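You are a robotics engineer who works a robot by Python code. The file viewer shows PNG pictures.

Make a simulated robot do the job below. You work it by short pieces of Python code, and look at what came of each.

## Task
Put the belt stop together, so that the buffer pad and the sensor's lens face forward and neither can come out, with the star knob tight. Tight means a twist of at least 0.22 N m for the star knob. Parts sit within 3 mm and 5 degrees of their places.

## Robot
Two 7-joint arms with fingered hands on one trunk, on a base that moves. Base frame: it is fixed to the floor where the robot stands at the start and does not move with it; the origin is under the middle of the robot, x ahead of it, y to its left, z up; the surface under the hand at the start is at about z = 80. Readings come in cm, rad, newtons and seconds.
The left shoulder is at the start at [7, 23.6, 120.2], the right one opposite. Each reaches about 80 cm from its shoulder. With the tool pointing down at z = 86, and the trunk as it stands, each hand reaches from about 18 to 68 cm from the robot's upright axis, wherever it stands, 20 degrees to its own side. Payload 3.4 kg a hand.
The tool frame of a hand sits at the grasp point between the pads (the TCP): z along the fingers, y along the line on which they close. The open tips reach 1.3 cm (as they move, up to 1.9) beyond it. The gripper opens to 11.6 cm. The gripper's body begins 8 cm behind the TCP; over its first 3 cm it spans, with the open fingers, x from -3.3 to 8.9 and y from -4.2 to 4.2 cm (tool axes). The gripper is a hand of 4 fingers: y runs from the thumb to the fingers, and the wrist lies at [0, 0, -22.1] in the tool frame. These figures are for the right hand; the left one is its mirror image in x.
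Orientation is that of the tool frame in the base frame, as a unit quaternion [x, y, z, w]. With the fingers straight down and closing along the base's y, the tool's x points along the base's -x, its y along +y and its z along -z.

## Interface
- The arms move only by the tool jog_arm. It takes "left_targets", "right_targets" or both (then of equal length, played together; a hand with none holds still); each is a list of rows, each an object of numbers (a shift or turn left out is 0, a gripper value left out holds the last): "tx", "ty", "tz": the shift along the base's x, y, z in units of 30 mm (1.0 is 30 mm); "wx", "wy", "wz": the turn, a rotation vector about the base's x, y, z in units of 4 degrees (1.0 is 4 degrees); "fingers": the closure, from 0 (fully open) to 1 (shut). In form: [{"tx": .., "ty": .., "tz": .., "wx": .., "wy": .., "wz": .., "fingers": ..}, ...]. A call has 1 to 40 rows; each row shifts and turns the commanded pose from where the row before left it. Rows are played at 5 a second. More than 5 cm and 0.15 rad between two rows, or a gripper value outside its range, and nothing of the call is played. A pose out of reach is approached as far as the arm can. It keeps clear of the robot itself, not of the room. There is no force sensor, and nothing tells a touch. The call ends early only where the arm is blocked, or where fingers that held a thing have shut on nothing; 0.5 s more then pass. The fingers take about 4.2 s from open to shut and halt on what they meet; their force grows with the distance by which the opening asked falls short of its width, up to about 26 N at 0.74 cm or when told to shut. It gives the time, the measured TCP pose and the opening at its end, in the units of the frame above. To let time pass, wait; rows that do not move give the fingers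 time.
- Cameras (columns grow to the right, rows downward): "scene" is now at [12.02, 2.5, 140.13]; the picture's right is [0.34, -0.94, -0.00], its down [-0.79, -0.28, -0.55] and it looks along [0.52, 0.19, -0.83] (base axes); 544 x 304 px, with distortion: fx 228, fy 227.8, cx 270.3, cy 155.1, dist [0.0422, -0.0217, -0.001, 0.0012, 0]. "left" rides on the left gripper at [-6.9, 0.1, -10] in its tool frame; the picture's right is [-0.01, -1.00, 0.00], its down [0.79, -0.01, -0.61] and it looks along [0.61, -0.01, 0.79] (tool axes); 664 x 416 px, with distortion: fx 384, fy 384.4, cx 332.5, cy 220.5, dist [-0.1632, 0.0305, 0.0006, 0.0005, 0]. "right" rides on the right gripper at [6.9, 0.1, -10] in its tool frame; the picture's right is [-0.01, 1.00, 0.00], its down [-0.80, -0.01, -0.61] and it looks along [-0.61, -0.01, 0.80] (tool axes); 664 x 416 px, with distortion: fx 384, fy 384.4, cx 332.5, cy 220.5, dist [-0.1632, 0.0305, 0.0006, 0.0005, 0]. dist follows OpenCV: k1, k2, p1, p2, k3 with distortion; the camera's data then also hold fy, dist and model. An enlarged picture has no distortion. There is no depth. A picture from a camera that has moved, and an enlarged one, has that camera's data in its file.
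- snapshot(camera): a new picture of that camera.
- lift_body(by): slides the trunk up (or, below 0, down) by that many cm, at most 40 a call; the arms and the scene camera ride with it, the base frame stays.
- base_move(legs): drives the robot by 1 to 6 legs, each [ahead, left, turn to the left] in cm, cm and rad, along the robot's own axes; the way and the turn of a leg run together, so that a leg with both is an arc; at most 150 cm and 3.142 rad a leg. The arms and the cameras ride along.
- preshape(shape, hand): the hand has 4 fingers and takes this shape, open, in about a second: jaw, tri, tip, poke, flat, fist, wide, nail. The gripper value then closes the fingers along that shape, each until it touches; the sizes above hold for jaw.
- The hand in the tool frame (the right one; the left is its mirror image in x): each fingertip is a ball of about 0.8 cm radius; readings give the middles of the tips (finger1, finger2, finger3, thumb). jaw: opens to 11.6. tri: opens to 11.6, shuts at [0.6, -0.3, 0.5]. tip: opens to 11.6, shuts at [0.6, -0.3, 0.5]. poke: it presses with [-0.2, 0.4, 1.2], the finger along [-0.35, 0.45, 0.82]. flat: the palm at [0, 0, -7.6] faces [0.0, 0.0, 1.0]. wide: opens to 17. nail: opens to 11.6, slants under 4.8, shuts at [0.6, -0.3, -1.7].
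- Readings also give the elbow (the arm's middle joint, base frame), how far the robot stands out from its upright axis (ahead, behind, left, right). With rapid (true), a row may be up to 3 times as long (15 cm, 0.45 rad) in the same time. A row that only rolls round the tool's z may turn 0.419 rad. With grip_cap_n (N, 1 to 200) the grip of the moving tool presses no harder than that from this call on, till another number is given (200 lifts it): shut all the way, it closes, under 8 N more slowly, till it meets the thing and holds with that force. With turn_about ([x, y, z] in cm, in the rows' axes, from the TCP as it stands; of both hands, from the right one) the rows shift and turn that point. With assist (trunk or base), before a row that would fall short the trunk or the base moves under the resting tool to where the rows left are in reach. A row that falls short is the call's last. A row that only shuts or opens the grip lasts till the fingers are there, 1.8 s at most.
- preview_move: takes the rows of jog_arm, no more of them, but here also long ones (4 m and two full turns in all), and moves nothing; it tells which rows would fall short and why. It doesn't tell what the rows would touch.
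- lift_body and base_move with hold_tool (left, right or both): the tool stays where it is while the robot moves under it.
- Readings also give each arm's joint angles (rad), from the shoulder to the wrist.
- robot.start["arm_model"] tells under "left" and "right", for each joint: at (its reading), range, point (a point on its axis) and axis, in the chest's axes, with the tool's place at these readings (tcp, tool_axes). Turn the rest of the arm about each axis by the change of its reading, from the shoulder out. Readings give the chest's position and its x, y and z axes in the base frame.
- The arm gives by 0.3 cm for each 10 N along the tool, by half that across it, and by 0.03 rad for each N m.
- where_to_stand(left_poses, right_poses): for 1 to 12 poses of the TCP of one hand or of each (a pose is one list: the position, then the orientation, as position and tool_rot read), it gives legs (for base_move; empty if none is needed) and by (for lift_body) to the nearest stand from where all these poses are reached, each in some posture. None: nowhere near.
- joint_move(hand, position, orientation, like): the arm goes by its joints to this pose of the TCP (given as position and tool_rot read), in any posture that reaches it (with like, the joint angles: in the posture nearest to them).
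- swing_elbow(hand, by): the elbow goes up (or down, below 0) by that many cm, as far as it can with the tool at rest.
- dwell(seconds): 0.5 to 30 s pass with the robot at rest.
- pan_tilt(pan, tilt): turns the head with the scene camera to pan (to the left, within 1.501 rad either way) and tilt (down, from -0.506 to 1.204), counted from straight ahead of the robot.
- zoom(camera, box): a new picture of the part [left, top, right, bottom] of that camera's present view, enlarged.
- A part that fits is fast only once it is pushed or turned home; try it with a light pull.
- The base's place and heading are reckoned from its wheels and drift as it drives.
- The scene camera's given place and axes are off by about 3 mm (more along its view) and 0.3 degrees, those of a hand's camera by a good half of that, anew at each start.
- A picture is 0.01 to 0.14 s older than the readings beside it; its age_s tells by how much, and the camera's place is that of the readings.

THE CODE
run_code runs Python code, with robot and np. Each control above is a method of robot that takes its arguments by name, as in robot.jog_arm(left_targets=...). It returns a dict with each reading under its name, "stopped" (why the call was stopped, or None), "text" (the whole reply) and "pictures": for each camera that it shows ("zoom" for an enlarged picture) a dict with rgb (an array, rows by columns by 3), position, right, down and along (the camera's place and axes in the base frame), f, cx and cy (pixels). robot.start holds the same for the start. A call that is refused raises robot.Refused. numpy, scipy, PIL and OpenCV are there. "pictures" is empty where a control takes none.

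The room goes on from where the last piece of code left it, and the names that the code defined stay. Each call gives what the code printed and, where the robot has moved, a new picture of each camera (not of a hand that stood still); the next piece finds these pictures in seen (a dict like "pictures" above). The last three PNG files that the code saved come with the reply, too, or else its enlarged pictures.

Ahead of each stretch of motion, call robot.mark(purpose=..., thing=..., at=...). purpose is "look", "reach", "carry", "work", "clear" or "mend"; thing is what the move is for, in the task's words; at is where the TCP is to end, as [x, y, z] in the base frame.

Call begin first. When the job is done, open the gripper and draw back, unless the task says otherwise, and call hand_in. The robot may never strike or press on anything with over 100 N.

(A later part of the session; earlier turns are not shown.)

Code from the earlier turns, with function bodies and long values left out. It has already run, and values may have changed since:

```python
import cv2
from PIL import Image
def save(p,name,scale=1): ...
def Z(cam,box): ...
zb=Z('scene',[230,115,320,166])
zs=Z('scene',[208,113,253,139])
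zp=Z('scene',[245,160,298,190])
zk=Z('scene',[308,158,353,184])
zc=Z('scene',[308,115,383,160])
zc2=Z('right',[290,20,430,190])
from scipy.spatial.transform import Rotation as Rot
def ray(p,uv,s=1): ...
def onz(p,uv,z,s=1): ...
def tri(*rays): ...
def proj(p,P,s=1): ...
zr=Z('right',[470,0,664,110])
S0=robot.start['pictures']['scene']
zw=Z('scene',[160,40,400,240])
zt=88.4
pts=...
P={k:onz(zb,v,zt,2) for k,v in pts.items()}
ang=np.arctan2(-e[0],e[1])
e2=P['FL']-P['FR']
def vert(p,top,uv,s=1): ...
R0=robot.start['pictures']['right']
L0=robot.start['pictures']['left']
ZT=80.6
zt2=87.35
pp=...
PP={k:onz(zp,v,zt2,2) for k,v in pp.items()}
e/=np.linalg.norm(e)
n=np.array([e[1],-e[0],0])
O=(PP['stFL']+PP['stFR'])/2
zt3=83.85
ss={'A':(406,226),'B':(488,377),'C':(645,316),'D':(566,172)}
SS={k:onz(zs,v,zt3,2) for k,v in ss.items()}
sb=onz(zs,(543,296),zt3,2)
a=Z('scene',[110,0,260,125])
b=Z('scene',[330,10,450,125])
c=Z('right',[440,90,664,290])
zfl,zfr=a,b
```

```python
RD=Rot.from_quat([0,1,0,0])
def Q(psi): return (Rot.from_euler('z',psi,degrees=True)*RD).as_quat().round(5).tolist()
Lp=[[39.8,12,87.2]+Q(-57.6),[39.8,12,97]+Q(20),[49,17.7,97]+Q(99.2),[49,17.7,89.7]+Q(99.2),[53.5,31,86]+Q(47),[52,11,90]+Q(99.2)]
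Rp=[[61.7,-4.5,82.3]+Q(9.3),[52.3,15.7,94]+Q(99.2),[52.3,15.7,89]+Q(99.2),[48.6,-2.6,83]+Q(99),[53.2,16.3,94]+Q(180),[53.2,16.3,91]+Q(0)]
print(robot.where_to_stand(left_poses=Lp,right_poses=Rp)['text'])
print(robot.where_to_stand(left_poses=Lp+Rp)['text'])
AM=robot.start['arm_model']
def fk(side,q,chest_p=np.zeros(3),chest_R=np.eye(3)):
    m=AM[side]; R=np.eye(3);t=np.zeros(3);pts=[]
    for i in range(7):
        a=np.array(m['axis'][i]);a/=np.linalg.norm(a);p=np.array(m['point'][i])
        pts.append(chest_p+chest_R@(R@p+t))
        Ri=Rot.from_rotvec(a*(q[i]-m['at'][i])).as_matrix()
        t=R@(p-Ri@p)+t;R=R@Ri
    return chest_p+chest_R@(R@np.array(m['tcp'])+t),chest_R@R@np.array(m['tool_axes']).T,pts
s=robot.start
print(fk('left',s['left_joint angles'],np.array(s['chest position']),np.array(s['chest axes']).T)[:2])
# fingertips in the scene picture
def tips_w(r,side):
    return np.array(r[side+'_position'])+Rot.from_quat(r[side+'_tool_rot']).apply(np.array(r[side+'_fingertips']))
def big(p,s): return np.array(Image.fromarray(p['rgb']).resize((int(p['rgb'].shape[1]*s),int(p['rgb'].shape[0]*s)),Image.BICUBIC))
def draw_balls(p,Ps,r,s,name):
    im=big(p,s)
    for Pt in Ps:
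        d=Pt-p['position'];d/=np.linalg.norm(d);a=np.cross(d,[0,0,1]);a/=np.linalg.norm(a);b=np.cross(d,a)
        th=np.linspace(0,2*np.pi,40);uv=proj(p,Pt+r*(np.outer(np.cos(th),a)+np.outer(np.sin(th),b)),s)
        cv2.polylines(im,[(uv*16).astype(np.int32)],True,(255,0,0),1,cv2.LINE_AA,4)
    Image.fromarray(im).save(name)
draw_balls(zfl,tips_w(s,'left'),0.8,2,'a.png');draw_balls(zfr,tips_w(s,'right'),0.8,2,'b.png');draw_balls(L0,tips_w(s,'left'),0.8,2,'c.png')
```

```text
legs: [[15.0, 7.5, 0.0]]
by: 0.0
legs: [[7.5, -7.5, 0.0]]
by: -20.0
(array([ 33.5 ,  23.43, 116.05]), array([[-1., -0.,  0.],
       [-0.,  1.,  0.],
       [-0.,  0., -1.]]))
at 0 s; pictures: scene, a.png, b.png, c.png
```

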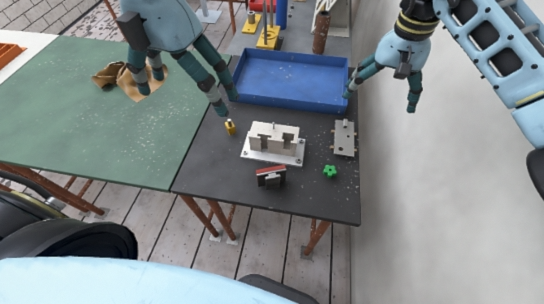

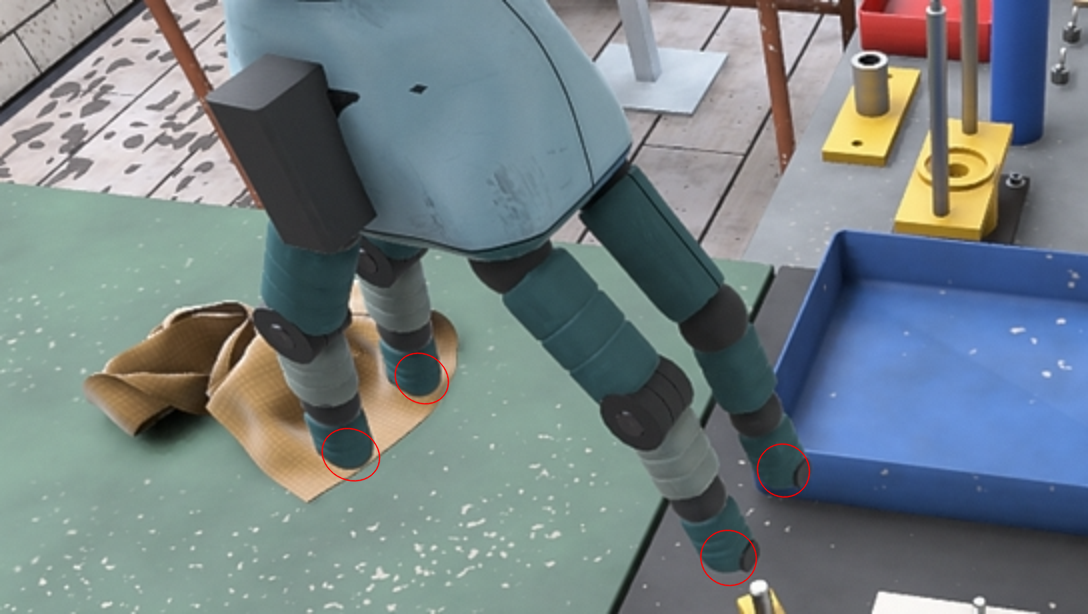

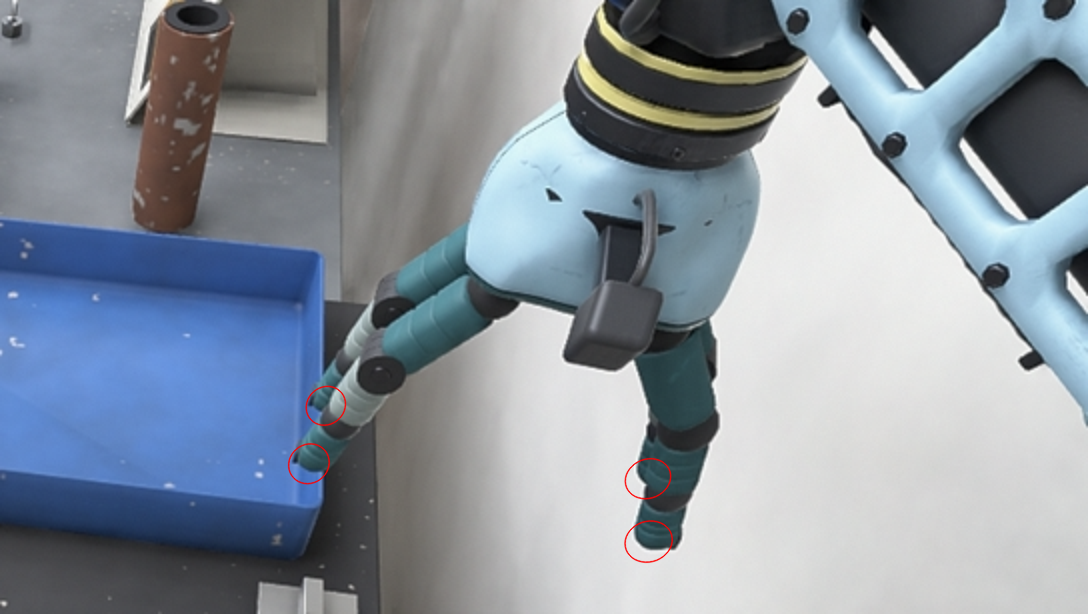

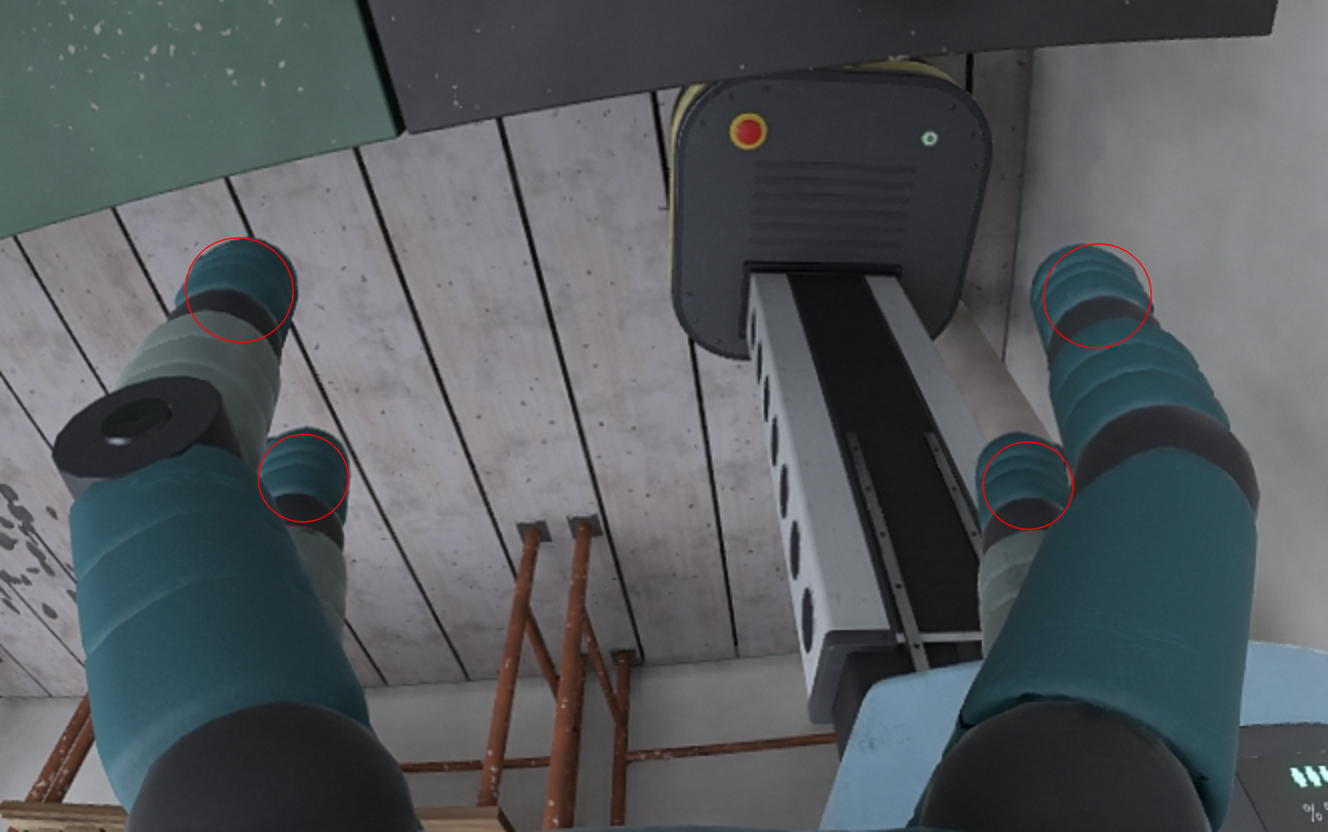

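```python
zp0=Z('scene',[240,160,303,195]); zb0=Z('scene',[225,115,325,171]); zall0=Z('scene',[210,105,370,195])
robot.mark(purpose='reach',thing='buffer pad',at=[39.8,12,87.2])
r=robot.base_move(legs=[[4.5,22.5,0.16]])
print(r['text'])
r=robot.pan_tilt(pan=-0.45,tilt=0.97)
print(r['text'])
```

```text
t: 2.5
left_position: [32.28, 51.17, 115.99]
left_tool_rot: [-0.08, 0.997, -0.001, -0.002]
left_grip_width: 11.59
left_shape: jaw
left_fingertips: [[-1.95, 6.56, 0.48], [1.89, 6.6, 0.58], [1.91, -6.66, 0.53], [-1.97, -6.65, 0.47]]
left_joint angles: [-0.119, 2.213, 0.611, 2.176, -0.805, 1.527, -0.738]
left_elbow: [6.77, 68.28, 137.58]
right_position: [59.2, 25.01, 105.12]
right_tool_rot: [-0.079, 0.997, -0.002, -0.001]
right_grip_width: 11.58
right_shape: jaw
right_fingertips: [[1.91, 6.68, 0.49], [-1.83, 6.6, 0.41], [-1.88, -6.59, 0.49], [1.87, -6.69, 0.46]]
right_joint angles: [1.457, 0.192, -1.115, 1.101, -1.881, 1.899, 2.402]
right_elbow: [40.82, 2.16, 118.48]
trunk travel left (down, up): [-70.9, 23.1]
robot x, y, heading: [2.78, 22.81, 0.16]
stands out: [61.2, 26.3, 52.2, 33.9]
chest position: [3.05, 22.72, 120.14]
chest axes: [[0.9872, 0.1595, -0.0025], [-0.1595, 0.9872, -0.0003], [0.0024, 0.0007, 1.0]]
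head pan, tilt: [0.344, 0.984]
t: 4.1
left_position: [32.31, 51.28, 115.92]
left_tool_rot: [-0.08, 0.997, -0.001, -0.002]
left_grip_width: 11.59
left_shape: jaw
left_fingertips: [[-1.95, 6.56, 0.48], [1.89, 6.6, 0.58], [1.91, -6.66, 0.53], [-1.97, -6.65, 0.47]]
left_joint angles: [-0.119, 2.213, 0.611, 2.176, -0.805, 1.527, -0.738]
left_elbow: [6.77, 68.28, 137.58]
right_position: [59.17, 25.17, 105.02]
right_tool_rot: [-0.079, 0.997, -0.002, -0.001]
right_grip_width: 11.58
right_shape: jaw
right_fingertips: [[1.91, 6.68, 0.49], [-1.83, 6.6, 0.41], [-1.88, -6.59, 0.49], [1.87, -6.69, 0.46]]
right_joint angles: [1.457, 0.192, -1.115, 1.101, -1.881, 1.899, 2.402]
right_elbow: [40.82, 2.16, 118.48]
trunk travel left (down, up): [-70.9, 23.1]
robot x, y, heading: [2.78, 22.81, 0.16]
stands out: [61.2, 26.3, 52.3, 33.9]
chest position: [2.92, 22.76, 120.28]
chest axes: [[0.9872, 0.1595, -0.0027], [-0.1595, 0.9872, -0.0008], [0.0025, 0.0012, 1.0]]
head pan, tilt: [-0.45, 0.97]
at 4 s; pictures: scene, right, left, 019_zoom.png, 020_zoom.png, 021_zoom.png
```

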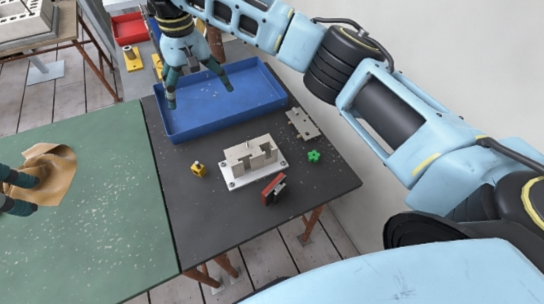

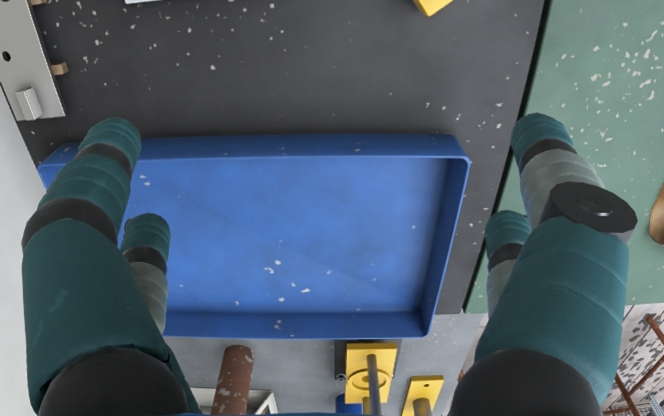

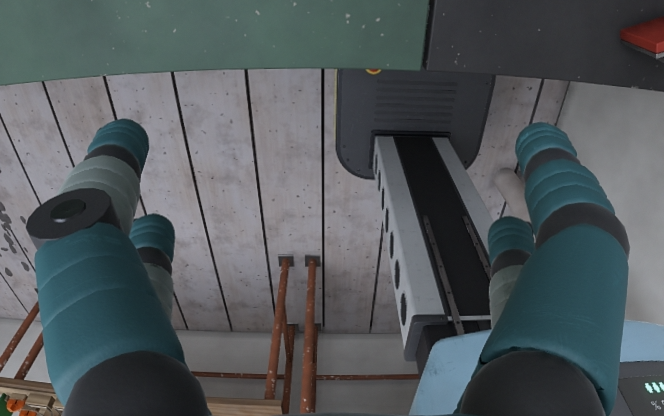

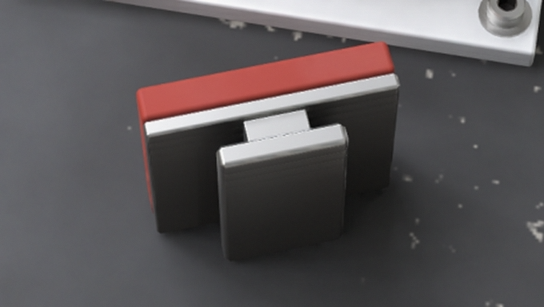

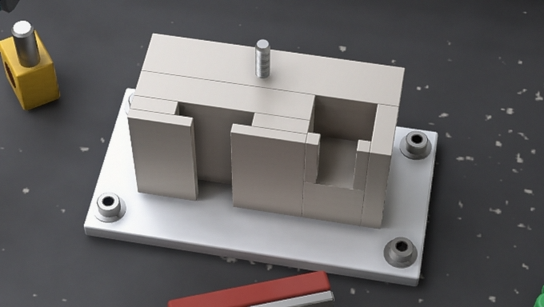

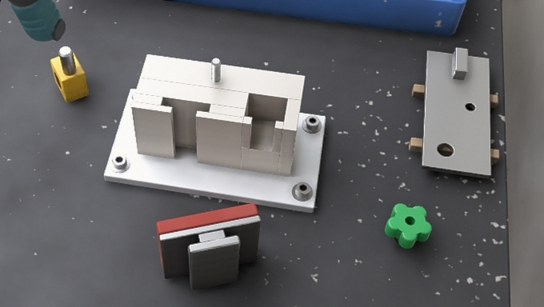

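```python
r1=r; V1=dict(seen)
def camtool(r,p,side='right'):
    R=Rot.from_quat(r[side+'_tool_rot']);return R.inv().apply(p['position']-np.array(r[side+'_position'])),R.inv().apply([p['right'],p['down'],p['along']])
np.set_printoptions(precision=4,suppress=True)
print(camtool(robot.start,R0));print(camtool(r1,V1['right']))
print({a:b for a,b in V1['scene'].items() if a!='rgb'})
np.set_printoptions(precision=2,suppress=True)
zb1=Z('scene',[208,130,300,192]);zp1=Z('scene',[250,168,300,210]);zs1=Z('scene',[178,157,222,182]);zk1=Z('scene',[292,144,336,169]);zc1=Z('scene',[275,103,335,143])
zr1a=Z('right',[0,0,240,150]);zr1b=Z('right',[330,0,570,150])
save(zb1,'a.png',2);save(zp1,'b.png',2);save(zs1,'c.png',2)
```

```text
(array([  7.0399,   0.0541, -10.25  ]), array([[-0.0113,  1.    ,  0.0027],
       [-0.7959, -0.0074, -0.6054],
       [-0.6054, -0.0088,  0.7959]]))
(array([  6.9219,  -0.053 , -10.2439]), array([[-0.0075,  0.9999,  0.0003],
       [-0.7943, -0.0058, -0.6075],
       [-0.6075, -0.0046,  0.7943]]))
{'position': array([ 14.83,  21.54, 140.23]), 'right': array([-0.2867, -0.958 ,  0.0019]), 'down': array([-0.7921,  0.2359, -0.563 ]), 'along': array([ 0.539 , -0.1629, -0.8264]), 'f': 228.0, 'cx': 270.3, 'cy': 155.1, 'fy': 227.8, 'dist': array([ 0.0422, -0.0217, -0.001 ,  0.0012,  0.    ]), 'model': 'radial', 'age_s': 0.021}
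at 4 s; pictures: a.png, b.png, c.png
```

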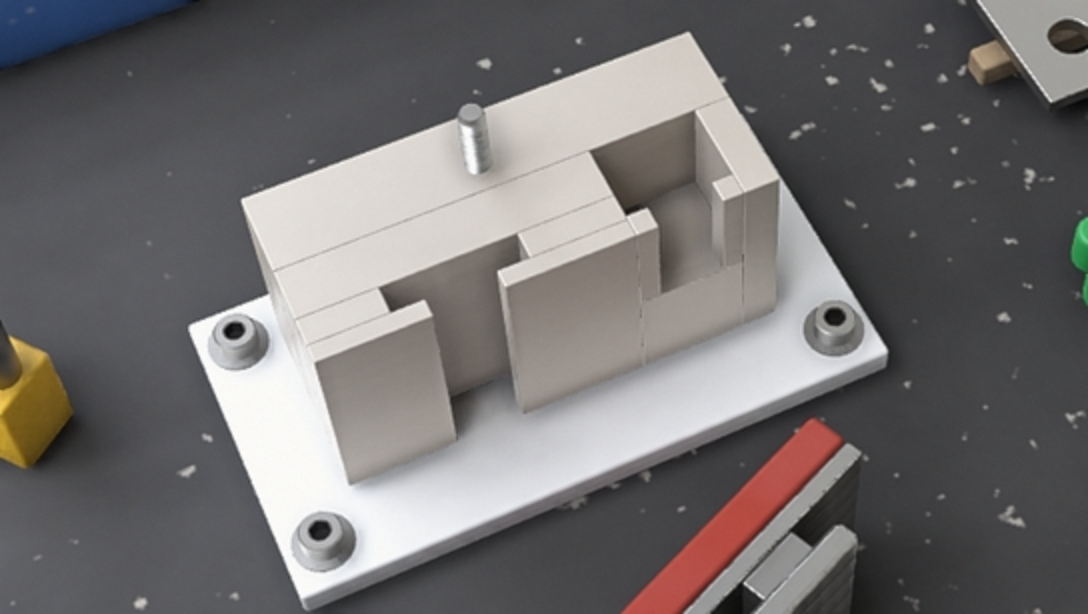

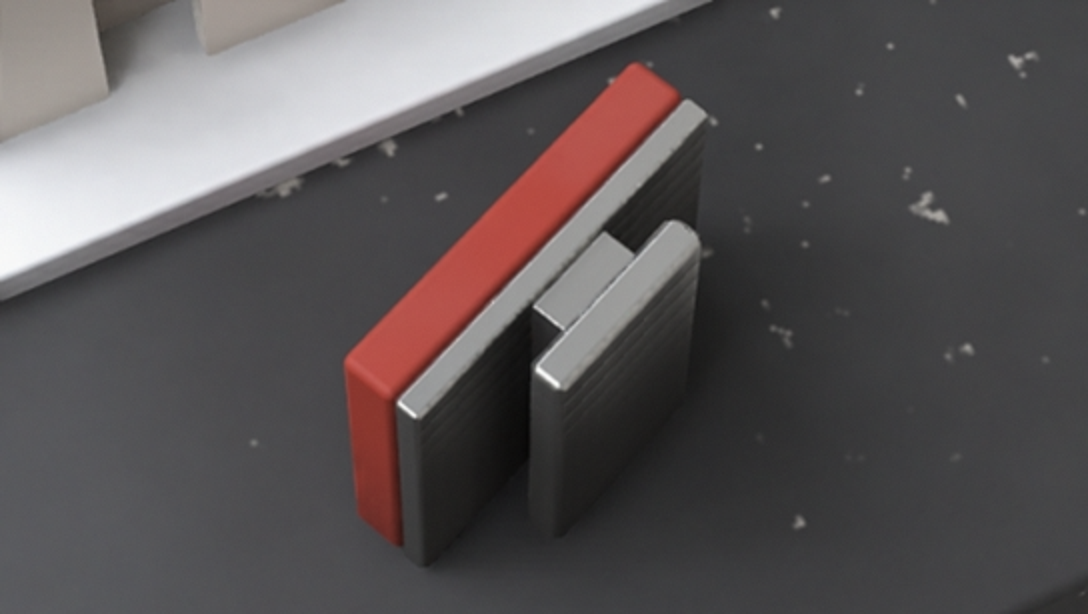

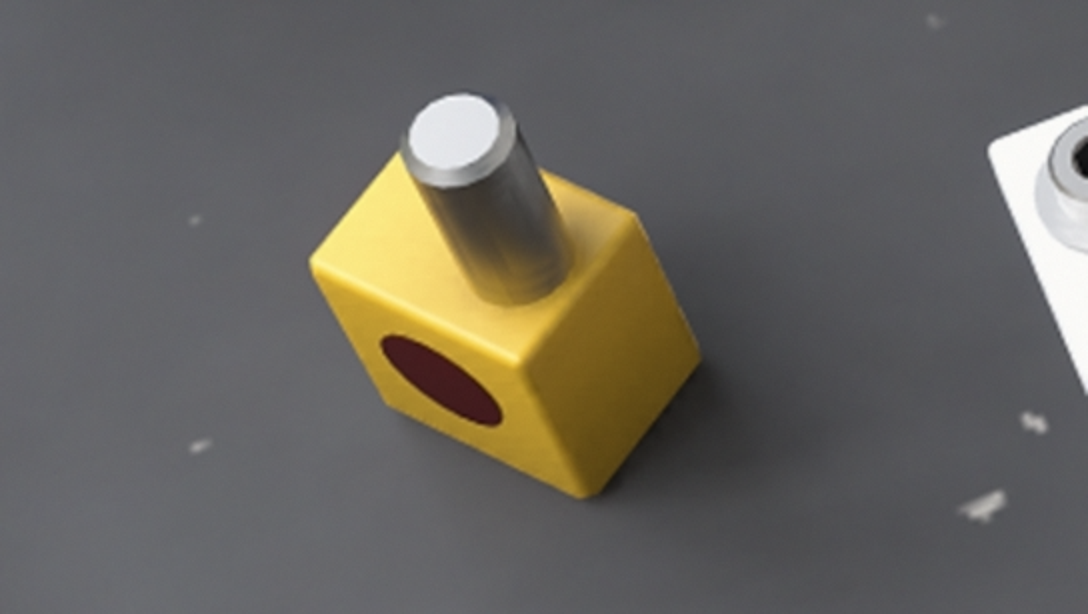

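```python
def Rm(p): return np.array([p['right'],p['down'],p['along']]).T
np.set_printoptions(precision=4,suppress=True)
for A,B,rr in ((R0,L0,robot.start),(V1['right'],V1['left'],r1)):
    print(Rm(A).T@(B['position']-A['position']), Rot.from_matrix(Rm(A).T@Rm(B)).as_rotvec(), Rm(A).T@(np.array(rr['right_elbow'])-A['position']))
print(zr1a['position'],V1['right']['position'],zr1a['along'],V1['right']['along'])
np.set_printoptions(precision=2,suppress=True)
pts1={'BL':(242,199),'BR':(688,32),'FL':(314,363),'FR':(779,180),'seamL':(273,271),'seamR':(728,97),'pockBL':(589,150),'pockBR':(695,110),'TbL':(379,287),'TbR':(518,234),'neckLf':(432,316),'neckRf':(507,287),'neckLb':(424,299),'neckRb':(498,271)}
for k in pts1: print(k,*tri(ray(zb,pts[k],2),ray(zb1,pts1[k],2)))
print('stud',*tri(ray(zb,(524,95),2),ray(zb1,(471,113),2)))
print('boltFL',*tri(ray(zb,(182,442),2),ray(zb1,(319,530),2)))
print('speck',*tri(ray(zb,(700,104),2),ray(zb1,(485,64),2)),*tri(ray(zb,(128,327),2),ray(zb1,(187,471),2)))
print('stub',*tri(ray(zs,(511,163),2),ray(zs1,(455,131),2)))
print('B',*tri(ray(zs,(489,373),2),ray(zs1,(519,360),2)))
for n,a,b in [('stFL',(250,314),(416,415)),('TFL',(431,388),(556,385)),('TFR',(722,326),(697,237)),('nBL',(478,282),(533,306)),('nBR',(624,254),(604,231)),('redBR',(812,93),(637,63))]: print(n,*tri(ray(zp,a,2),ray(zp1,b,2)))
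save(zk1,'a.png',2);save(zc1,'b.png',2);save(zr1a,'c.png',2)
```

```text
[ 30.1612  -0.625  -13.8772] [ 0.0045 -1.8942  2.484 ] [-19.8953  -9.6801 -11.2704]
[ 30.0347  -0.5748 -13.8609] [ 0.0046 -1.8962  2.4805] [-19.9412  -9.8065 -11.3859]
[ 52.36  24.07 115.28] [ 52.36  24.07 115.28] [ 0.5993  0.0878 -0.7957] [ 0.5993  0.0878 -0.7957]
BL [54.53 23.35 87.79] [0.061, 0.061]
BR [56.85  9.41 87.75] [0.066, 0.066]
FL [48.68 22.44 87.65] [0.098, 0.098]
FR [50.83  8.46 87.77] [0.084, 0.084]
seamL [51.96 22.96 87.61] [0.059, 0.059]
seamR [54.1   8.99 87.79] [0.066, 0.066]
pockBL [53.28 13.44 87.89] [0.04, 0.04]
pockBR [53.9  10.06 87.79] [0.053, 0.053]
TbL [50.53 20.23 87.7 ] [0.06, 0.06]
TbR [51.08 16.11 87.82] [0.06, 0.06]
neckLf [49.17 19.03 87.71] [0.068, 0.068]
neckRf [49.46 16.83 87.78] [0.064, 0.064]
neckLb [49.77 19.12 87.69] [0.045, 0.045]
neckRb [50.05 16.94 87.76] [0.056, 0.056]
stud [53.83 16.61 90.18] [0.068, 0.068]
boltFL [47.03 23.51 81.37] [0.067, 0.067]
speck [63.87 14.64 79.81] [0.107, 0.107] [51.07 27.02 79.66] [0.059, 0.059]
stub [53.97 31.47 85.79] [0.056, 0.056]
B [52.61 31.63 82.89] [0.049, 0.049]
stFL [38.03 15.58 86.6 ] [0.032, 0.032]
TFL [37.97 13.04 86.32] [0.011, 0.011]
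TFR [39.98  9.77 86.47] [0.053, 0.053]
nBL [39.54 12.99 86.42] [0.055, 0.055]
nBR [40.59 11.32 86.42] [0.049, 0.049]
redBR [43.6   9.72 86.67] [0.064, 0.064]
at 4 s; pictures: a.png, b.png, c.png
```

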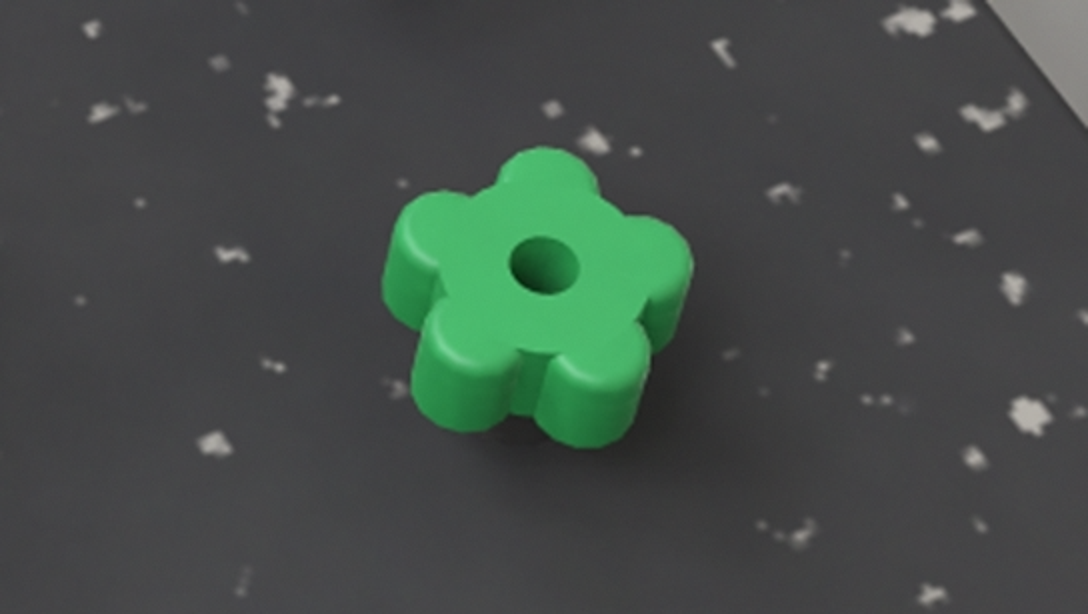

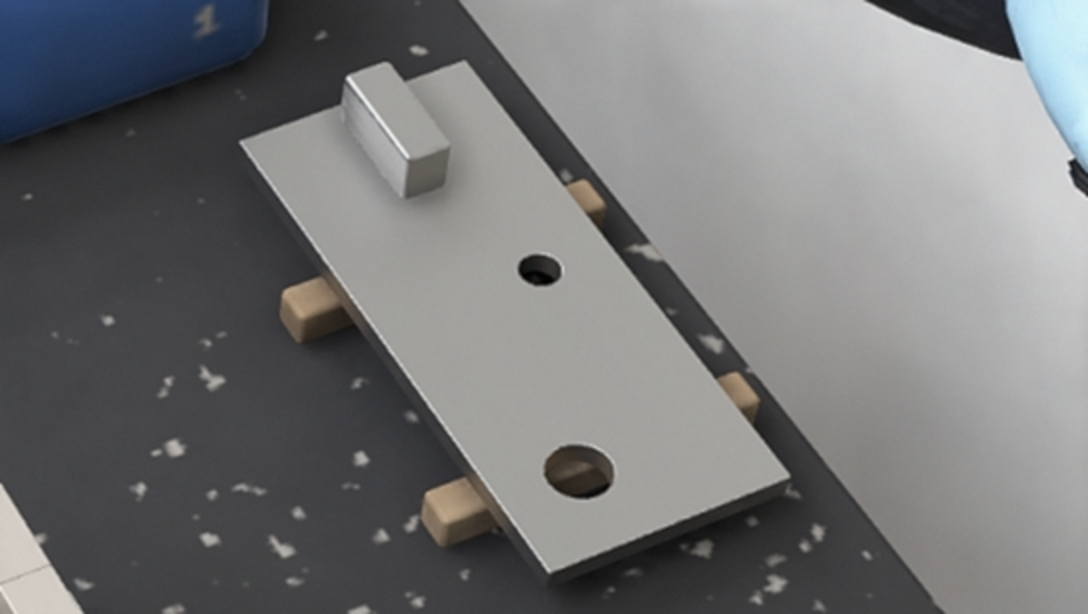

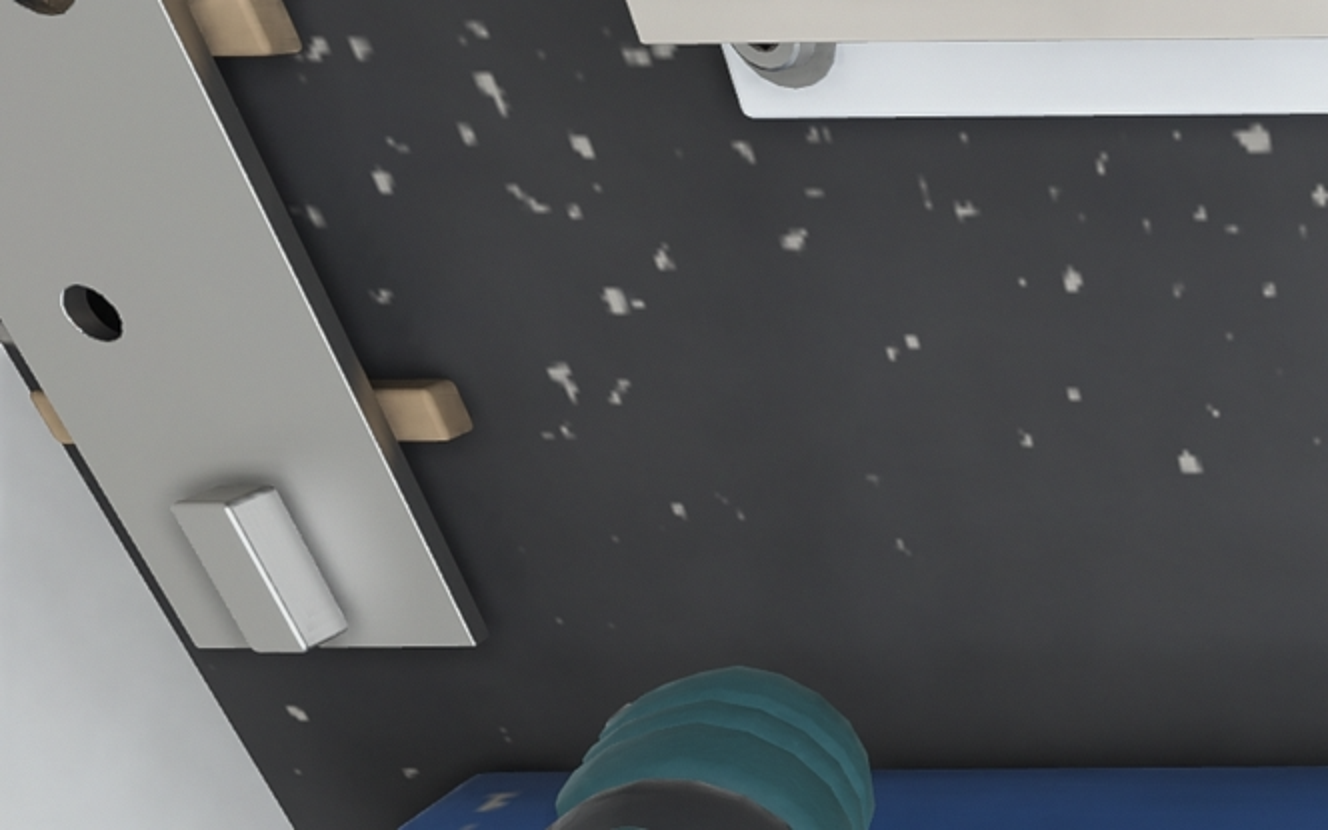

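```python
def Rpsi(psi): return Rot.from_euler('z',psi,degrees=True)*RD
def psi_of(r):
    Rr=Rot.from_quat(r['right_tool_rot'])*RD.inv(); m=Rr.as_matrix()
    return np.degrees(np.arctan2(m[1,0]-m[0,1],m[0,0]+m[1,1]))%360, np.degrees(m[:2,2])
CMD={'p':np.array([59.19,25.09,105.05]),'psi':9.1,'f':0.0}
LOG=[]
def mkrows(path,start=None):
    c=dict(start or CMD);rows=[]
    for p,psi,f in path:
        d=(np.array(p)-c['p'])/3
        row={'tx':float(d[0]),'ty':float(d[1]),'tz':float(d[2]),'wz':float((psi-c['psi'])/4)}
        if f is not None and abs(f-c['f'])>1e-9: row['fingers']=float(f)
        rows.append(row);c={'p':np.array(p,float),'psi':psi,'f':c['f'] if f is None else f}
    return rows,c
def ease(n,ramp=3):
    w=np.array([min(1,(i+1)/(ramp+0.),(n-i)/(ramp+0.)) for i in range(n)]);return np.cumsum(w)/w.sum()
def line(p,psi=None,f=None,v=2.5,w=8.0,start=None,ramp=3):
    c=start or CMD;p=np.array(p,float);psi=c['psi'] if psi is None else psi
    n=1
    while True:
        s=ease(n,ramp);m=np.diff(np.r_[0,s]).max()
        if m*np.linalg.norm(p-c['p'])<=v and m*abs(psi-c['psi'])<=w: break
        n+=1
    return [(c['p']+(p-c['p'])*k,c['psi']+(psi-c['psi'])*k,f) for k in s]
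def show(r):
    ps,tl=psi_of(r)
    print('t',r['t'],'stop',r['stopped'],'pos',r['right_position'],'cmd',CMD['p'],'psi %.2f/%.2f'%(ps,CMD['psi']%360),'tilt',tl,'w',r['right_grip_width'])
    print('  tips',r['right_fingertips'],'\n  q',r['right_joint angles'],'elbow',r['right_elbow'],'chest',r['chest position'])
def run(path,**kw):
    rows,c=mkrows(path)
    r=robot.jog_arm(right_targets=rows,**kw)
    CMD.update(c);LOG.append((dict(CMD),r));show(r)
    if r['stopped']: print(r['text'])
    return r
def prev(path):
    rows,c=mkrows(path);print(robot.preview_move(right_targets=rows)['text'])
path=line([40.0,12.2,94.0],122.4,0.45)
prev(path+[([40,12.2,86.7],122.4,None),([40,12.2,97],122.4,None),([42,14,97],200,None),([49.3,17.8,97],279.2,None),([49.3,17.8,89],279.2,None),([49.3,17.8,97],279.2,None),([53,30,92],227,None),([53,30,85],227,None),([53,30,95],227,None),([52,10,95],279,None),([52,10,90],279,None),([52,10,95],279,None),([62,-4.5,92],189,None),([62,-4.5,82],189,None)])
r=run(path); print(r['pictures'].keys())
```

```text
every row is in reach
right fingertips at the last pose, as now bent (base frame): [[64.8, -10.9, 81.5], [61.1, -11.5, 81.5], [59.0, 1.5, 81.5], [62.7, 2.1, 81.5]]
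t 8.4 stop None pos [40.02, 12.03, 93.97] cmd [40.  12.2 94. ] psi 122.36/122.40 tilt [-0.21 -0.15] w 6.32
  tips [[1.96, 4.02, 0.45], [-1.89, 3.98, 0.49], [-1.93, -3.99, 0.51], [1.86, -4.01, 0.53]] 
  q [1.26, 0.988, -1.403, 2.299, -1.763, 1.611, 0.888] elbow [33.33, -17.83, 115.39] chest [2.85, 22.68, 120.31]
dict_keys([])
at 8 s; pictures: scene, right
```

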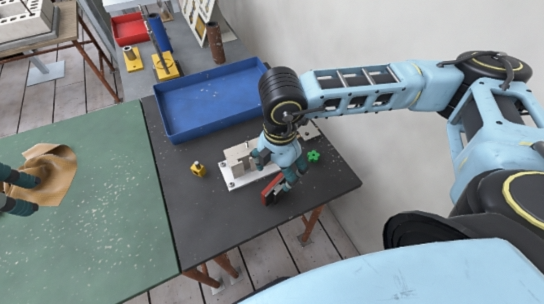

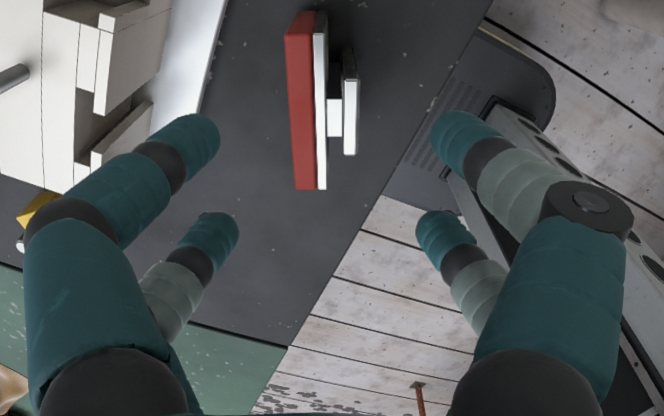

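```python
r2=r;V2=dict(seen)
zr2p=Z('right',[230,0,420,200]);zr2b=Z('right',[0,0,250,200])
save(zr2p,'a.png',2);save(zr2b,'b.png',2)
np.set_printoptions(precision=4,suppress=True);print(camtool(r2,V2['right']));np.set_printoptions(precision=2,suppress=True)
```

```text
(array([  6.9198,   0.1844, -10.2521]), array([[-0.0103,  1.    , -0.0005],
       [-0.7938, -0.0085, -0.6082],
       [-0.6083, -0.0059,  0.7937]]))
at 8 s; pictures: a.png, b.png
```

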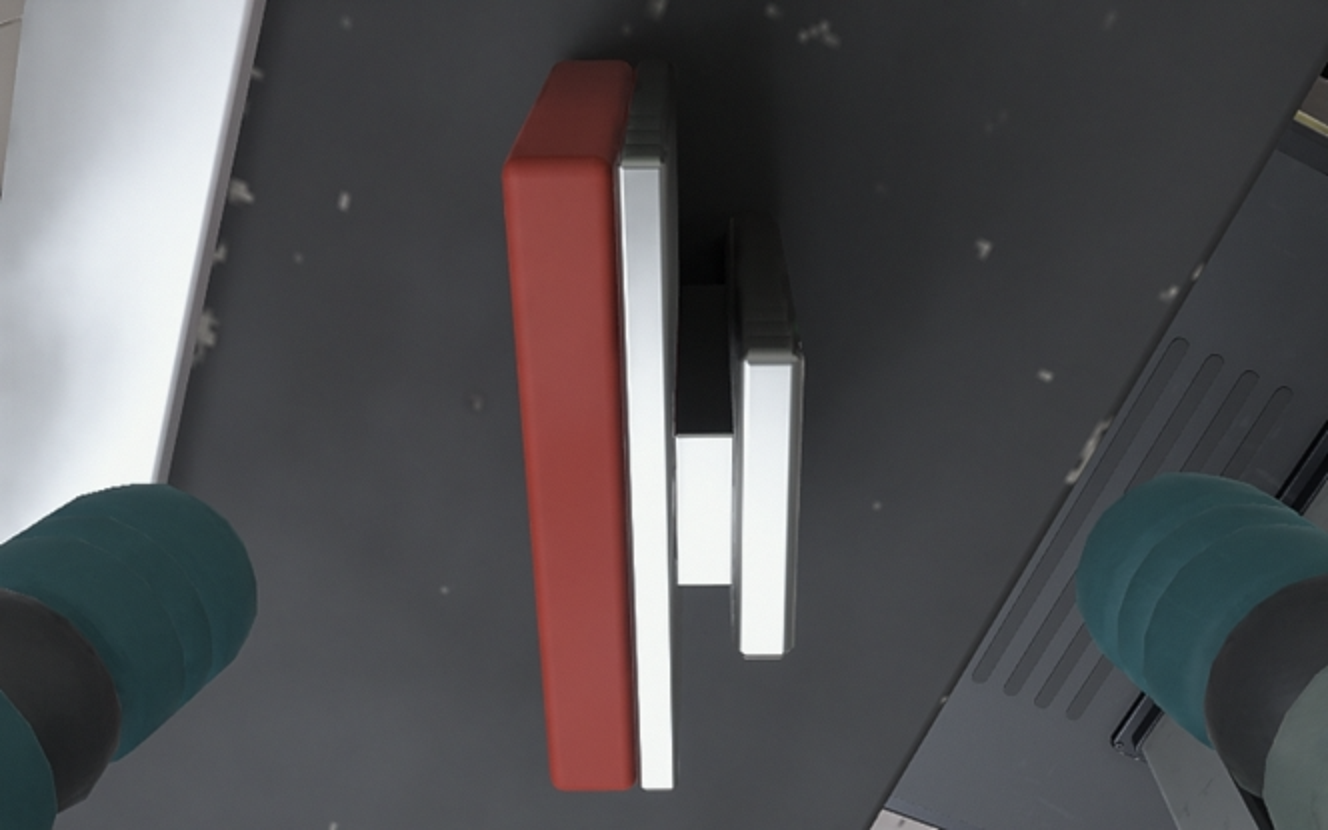

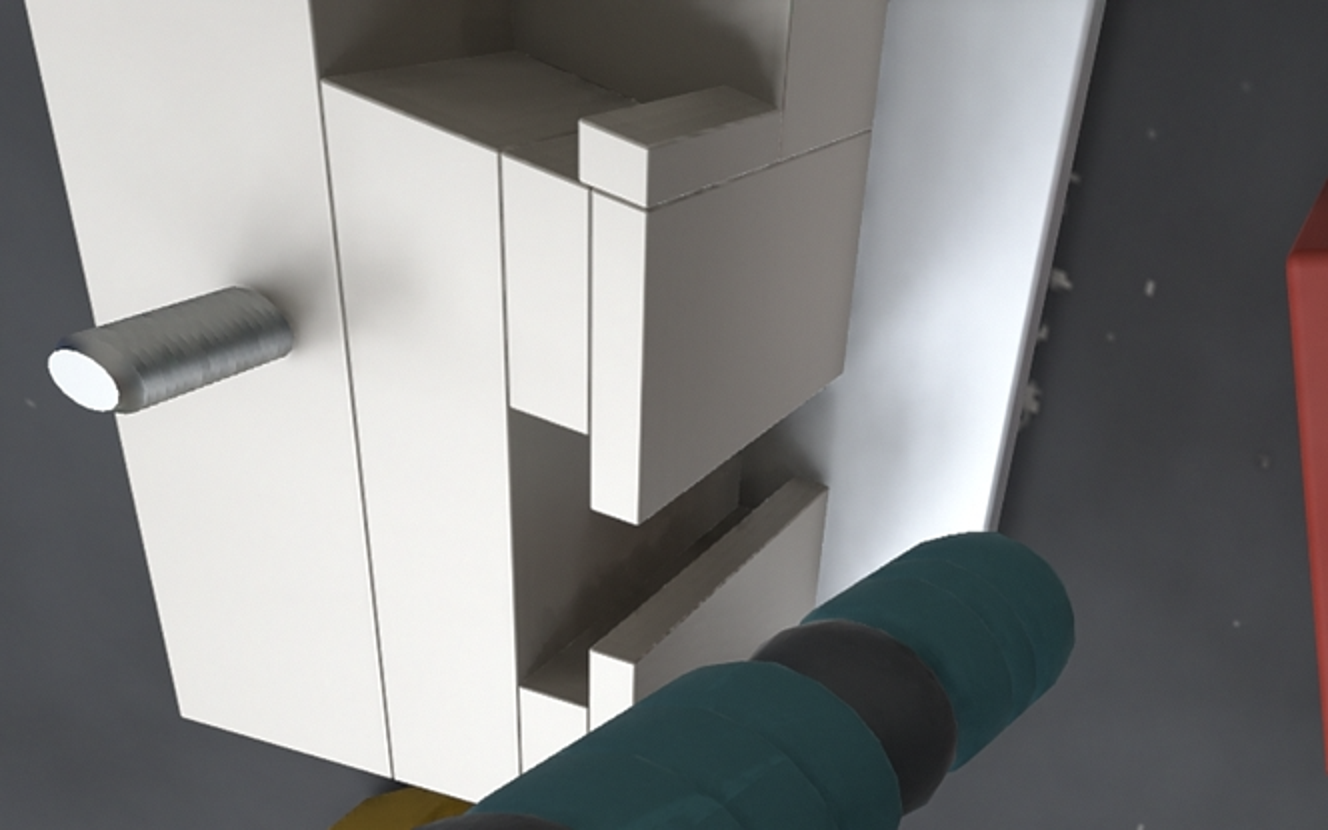

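```python
from scipy.optimize import least_squares
PAR=dict(bx=49.7,by=15.4,bz=87.8,bth=9.2,L=7.0,D=6.0,H=7.0,ul=.55,ut=1.45,uw=.67,up=3.2,vT=2.5,hT=2.07,hN=1.08,vP=-4.2,hP=1.68,hW=1.0,dP=3.5,su=4.1,sv=.3,sh=2.4,
 cx=62.5,cy=-4.5,cz=81.6,cth=9.2,cL=7.,cD=3.,c1a=.3,c1b=-1.1,c2a=-4.9,c2b=1.1,
 px=40.,py=12.2,pz=86.8,pth=32.4,pst=.5,pT0=-.85,pT1=-1.55,pTh=1.9,pNh=.95,pNz=-.2,pW=3.9,pTz=0.)
def Rz(a): return Rot.from_euler('z',a,degrees=True).as_matrix()
def model(q):
    g=type('o',(),q)
    b={'BL':(g.D,g.L,0),'BR':(g.D,-g.L,0),'FL':(0,g.L,0),'FR':(0,-g.L,0),'seamL':(g.up,g.L,0),'seamR':(g.up,-g.L,0),
    'pockBL':(g.up,g.vP+g.hP,0),'pockBR':(g.up,g.vP-g.hP,0),'pockFL':(g.uw,g.vP+g.hP,0),'pockFR':(g.uw,g.vP-g.hP,0),'pockLseam':(g.ut,g.vP+g.hP,0),
    'winLb':(g.uw,g.vP+g.hW,0),'winLf':(0,g.vP+g.hW,0),'winRb':(g.uw,g.vP-g.hW,0),'winRf':(0,g.vP-g.hW,0),'winLf0':(0,g.vP+g.hW,-g.dP),'seamF':(0,g.vP+g.hP,0),'seamF0':(0,g.vP+g.hP,-g.H),
    'TbL':(g.ut,g.vT+g.hT,0),'TbR':(g.ut,g.vT-g.hT,0),'TfL':(g.ul,g.vT+g.hT,0),'TfR':(g.ul,g.vT-g.hT,0),
    'neckLb':(g.ul,g.vT+g.hN,0),'neckLf':(0,g.vT+g.hN,0),'neckRb':(g.ul,g.vT-g.hN,0),'neckRf':(0,g.vT-g.hN,0),'neckRf0':(0,g.vT-g.hN,-g.H),'neckLf0':(0,g.vT+g.hN,-g.H),
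    'FL0':(0,g.L,-g.H),'FR0':(0,-g.L,-g.H),'BR0':(g.D,-g.L,-g.H),'stud':(g.su,g.sv,g.sh)}
    R=Rz(g.bth);o=np.array([g.bx,g.by,g.bz]);out={k:o+R@np.array(v) for k,v in b.items()}
    c={'cFL':(g.cL,g.cD,0),'cFR':(g.cL,-g.cD,0),'cNL':(-g.cL,g.cD,0),'cNR':(-g.cL,-g.cD,0),'small':(g.c1a,g.c1b,0),'big':(g.c2a,g.c2b,0)}
    R=Rz(g.cth);o=np.array([g.cx,g.cy,g.cz]);out.update({k:o+R@np.array(v) for k,v in c.items()})
    c={'nBL':(0,g.pNh,g.pNz),'nBR':(0,-g.pNh,g.pNz),'nFL':(g.pT0,g.pNh,g.pNz),'nFR':(g.pT0,-g.pNh,g.pNz),'TFL':(g.pT1,g.pTh,g.pTz),'TFR':(g.pT1,-g.pTh,g.pTz),'stFL':(0.08,g.pW,0),'stFR':(0.08,-g.pW,0),'stBL':(g.pst,g.pW,0),'stBR':(g.pst,-g.pW,0)}
    R=Rz(g.pth);o=np.array([g.px,g.py,g.pz]);out.update({k:o+R@np.array(v) for k,v in c.items()})
    return out
VIEWS={'S0':('scene',zb,True),'R0':('right',zr,True),'S1':('scene',zb1,False),'R1':('right',zr1a,False),'R2':('right',zr2b,False)}
OBS=[]
def addobs(view,p,d,s=2,sig=1.0):
    for k,uv in d.items():
        OBS.append((view,k,((uv[0]+.5)/s-.5-p['cx'])/p['f'],((uv[1]+.5)/s-.5-p['cy'])/p['f'],sig/p['f']))
addobs('S0',zb,{**pts,'stud':(524,95),'FL0':(247,421),'FR0':(784,501),'winLf0':(643,403),'neckLf0':(377,440),'neckRf0':(458,453),'seamF0':(610,475)})
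addobs('S0',zc,dict(cFL=(412,66),cFR=(657,98),cNR=(664,565),cNL=(391,525),small=(583.5,291.5),big=(484,463)))
addobs('S0',zp,dict(nBL=(478,282),nBR=(624,254),TFL=(432,385),TFR=(719,322),stFL=(251,312),stFR=(843,192)),sig=1.5)
addobs('R0',zc2,dict(cFL=(816,744),cFR=(549,783),cNR=(422,111),cNL=(761,48),small=(584,497),big=(661,194)))
addobs('R0',zr,dict(BR=(482,541),seamR=(526,313),pockBR=(619,295),pockBL=(913,242),stud=(1310,316),pockLseam=(963,72),TbR=(1237,20),BR0=(266,427)))
addobs('S1',zb1,{**pts1,'stud':(471,113),'FL0':(350,484),'FR0':(775,310),'neckLf0':(456,438),'neckRf0':(523,412)})
addobs('S1',zc1,dict(cFL=(239,141),cFR=(465,61),cNR=(790,477),cNL=(549,573),small=(540,270),big=(579,471)))
addobs('S1',zp1,dict(nBL=(533,306),nBR=(604,231),TFL=(556,383),TFR=(694,236),stFL=(416,413),stFR=(704,115)),sig=1.5)
addobs('R1',zr1a,dict(cFL=(475,645),cFR=(195,647),small=(92,313),BR=(640,43)))
addobs('R2',zr2b,dict(BL=(180,716),seamL=(393,778),pockBL=(322,81),pockLseam=(500,152),winLb=(580,121),winLf=(649,147),seamF=(647,208),seamF0=(871,129),winLf0=(781,107),TbR=(510,408),TfR=(589,435),neckRb=(591,508),neckRf=(638,524),neckRf0=(843,374),neckLb=(590,648),neckLf=(634,662),neckLf0=(828,488),TbL=(520,686),TfL=(587,708),stud=(83,379)))
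addobs('R2',zr2p,dict(nBR=(676,434),nBL=(678,584),nFR=(733,434),nFL=(730,584),TFR=(791,363),TFL=(783,654),stFR=(660,168),stFL=(672,788),stBR=(623,168),stBL=(643,788)))
PIXOFF=0.0
def BA(verbose=True):
    keys=list(PAR);vs=list(VIEWS)
    def unpack(x):
        q=dict(zip(keys,x[:len(keys)]));i=len(keys)
        M={'scene':x[i:i+6],'right':x[i+6:i+12]};od=x[i+12:i+15];i+=15
        poses={};pri=[M['scene']/[.25,.25,.45,.005,.005,.005],M['right']/[.15,.15,.25,.003,.003,.003],od/[.4,.4,.005]]
        for v in vs:
            cam,p,pre=VIEWS[v];n=x[i:i+6];i+=6
            R=Rm(p);t=p['position']+R@M[cam][:3]+n[:3];R=R@Rot.from_rotvec(M[cam][3:]+n[3:]).as_matrix()
            if pre: Ro=Rz(np.degrees(od[2]));t=Ro@t+[od[0],od[1],0];R=Ro@R
            poses[v]=(t,R);pri.append(n/[.06,.06,.06,.0015,.0015,.0015])
        return q,M,od,poses,np.concatenate(pri)
    def res(x):
        q,M,od,poses,pri=unpack(x);W=model(q);o=[]
        for v,k,a,b,sg in OBS:
            t,R=poses[v];c=R.T@(W[k]-t);o+=[(c[0]/c[2]-a)/sg,(c[1]/c[2]-b)/sg]
        return np.r_[o,pri]
    x0=np.r_[[PAR[k] for k in keys],np.zeros(15+6*len(vs))]
    s=least_squares(res,x0,x_scale='jac');q,M,od,poses,pri=unpack(s.x)
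    sd=np.sqrt(np.diag(np.linalg.pinv(s.jac.T@s.jac)))
    PAR.update(q)
    if verbose:
        print(' '.join('%s=%.2f(%.2f)'%(k,q[k],sd[i]) for i,k in enumerate(keys)))
        for k in M: print(k,M[k][:3],np.degrees(M[k][3:]))
        print('odo',od[:2],np.degrees(od[2]));e=s.fun[:2*len(OBS)].reshape(-1,2);print('rms',np.sqrt((e**2).mean()),'prior',np.round(pri,1))
        print([(OBS[i][:2],np.round(e[i],1)) for i in np.where(np.abs(e).max(1)>1.6)[0]])
    return M,poses
MOUNT,POSES=BA()
print(camtool(r2,V2['right'])[1].T@MOUNT['right'][:3])
```

```text
bx=49.28(0.06) by=15.55(0.07) bz=88.16(0.21) bth=8.99(0.16) L=6.97(0.03) D=5.94(0.03) H=6.92(0.05) ul=0.57(0.01) ut=1.48(0.02) uw=0.68(0.02) up=3.22(0.02) vT=2.50(0.02) hT=2.07(0.02) hN=1.08(0.01) vP=-4.18(0.03) hP=1.68(0.01) hW=1.01(0.01) dP=3.48(0.06) su=4.17(0.03) sv=0.49(0.03) sh=2.41(0.03) cx=62.45(0.09) cy=-4.12(0.09) cz=81.74(0.24) cth=8.96(0.17) cL=6.96(0.03) cD=2.98(0.02) c1a=0.50(0.03) c1b=-1.21(0.03) c2a=-4.89(0.04) c2b=0.99(0.03) px=39.77(0.07) py=12.36(0.06) pz=87.07(0.21) pth=32.15(0.20) pst=0.49(0.02) pT0=-0.69(0.02) pT1=-1.36(0.02) pTh=1.86(0.02) pNh=0.96(0.01) pNz=-0.24(0.04) pW=3.89(0.02) pTz=-0.04(0.04)
scene [ 0.2  -0.03  0.36] [-0.14 -0.25  0.21]
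right [0.11 0.1  0.11] [-0.13  0.22  0.18]
odo [0.02 0.25] -0.046490691544569744
rms 0.4452774702411611 prior [ 0.8 -0.1  0.8 -0.5 -0.9  0.7  0.7  0.6  0.4 -0.8  1.3  1.   0.1  0.6
 -0.2  0.1 -0.  -0.2 -0.2 -0.4  0.4 -0.1  0.1  0.8 -0.4  0.3  0.3 -0.
 -0.1  0.1  0.1  0.1 -0.2  0.2  0.  -0.3  0.1  0.2  0.2 -0.2  0.  -0.4
 -0.1  0.1 -0.1]
[]
[-0.14  0.11  0.03]
at 8 s; pictures: none, as the robot has not moved
```

```python
CT=[camtool(robot.start,R0),camtool(r1,V1['right']),camtool(r2,V2['right'])]
def mount():
    t=np.mean([c[0] for c in CT],0);R=Rot.from_matrix([c[1].T for c in CT]).mean().as_matrix()
    return t+R@MOUNT['right'][:3],R@Rot.from_rotvec(MOUNT['right'][3:]).as_matrix()
def withpose(p,pose):
    q=dict(p);t,R=pose;q['position']=t;q['right'],q['down'],q['along']=R.T;return q
mt=mount();print(mt[0],np.round(mt[1].T,4).tolist())
pt=withpose(zr2p,mt)
for uv,tip in (((257,590),[1.9,-4.0,.5]),((1077,578),[1.9,4.0,.5]),((150,484),[1.9,-4,.5]),((1195,474),[1.9,4,.5])):
    o,d=ray(pt,uv,2);print(np.linalg.norm(np.cross(np.array(tip)-o,d)))
pw=withpose(zr2p,POSES['R2'])
o=np.array([PAR['px'],PAR['py'],PAR['pz']])
for uv in [(503,175),(551,780),(804,365),(795,645)]: print(Rz(-PAR['pth'])@(onz(pw,uv,PAR['pz']-.13,2)-o))
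t,R=POSES['R2'];Rt=R@mt[1].T;tt=t-Rt@mt[0];print('tcp',tt,psi_of({'right_tool_rot':Rot.from_matrix(Rt).as_quat()}))
print('pad in tool',Rt.T@(o+Rz(PAR['pth'])@[.15,0,0]-tt))
print('table',tri(ray(pw,(344,201),2),ray(withpose(zp1,POSES['S1']),(441,196),2)),tri(ray(pw,(444,590),2),ray(withpose(zp1,POSES['S1']),(253,442),2),ray(withpose(zp,POSES['S0']),(207,297),2)))
draw_balls(withpose(V2['right'],mt),np.array([[1.9,4,.5],[-1.9,4,.5],[-1.9,-4,.5],[1.9,-4,.5]]),.8,2,'a.png')
draw_balls(withpose(R0,mt),np.array([[1.9,6.6,.5],[-1.9,6.6,.5],[-1.9,-6.6,.5],[1.9,-6.6,.5]]),.8,2,'b.png')
zz=Z('scene',[235,130,325,205]);draw_balls(withpose(zz,POSES['S1']),tt+np.array([[1.9,4,.5],[-1.9,4,.5],[-1.9,-4,.5],[1.9,-4,.5]])@Rt.T,.8,2,'c.png')
```

```text
[  6.82   0.17 -10.22] [[-0.0097, 0.9999, -0.0042], [-0.7932, -0.0103, -0.6088], [-0.6089, -0.0026, 0.7933]]
0.7005201633828648
0.8366261726518427
0.7107769972292521
0.6991648413315396
[ 1.78 -3.81 -0.13]
[ 1.78  3.83 -0.13]
[-1.51 -1.8  -0.13]
[-1.53  1.78 -0.13]
tcp [39.86 12.01 93.96] (np.float64(122.33269594694829), array([-0.09, -0.19]))
pad in tool [-0.33 -0.24  6.89]
table (array([45.15, 13.19, 80.19]), [0.011, 0.011]) (array([41.11, 18.13, 80.17]), [0.006, 0.002, 0.004])
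at 8 s; pictures: a.png, b.png, c.png
```

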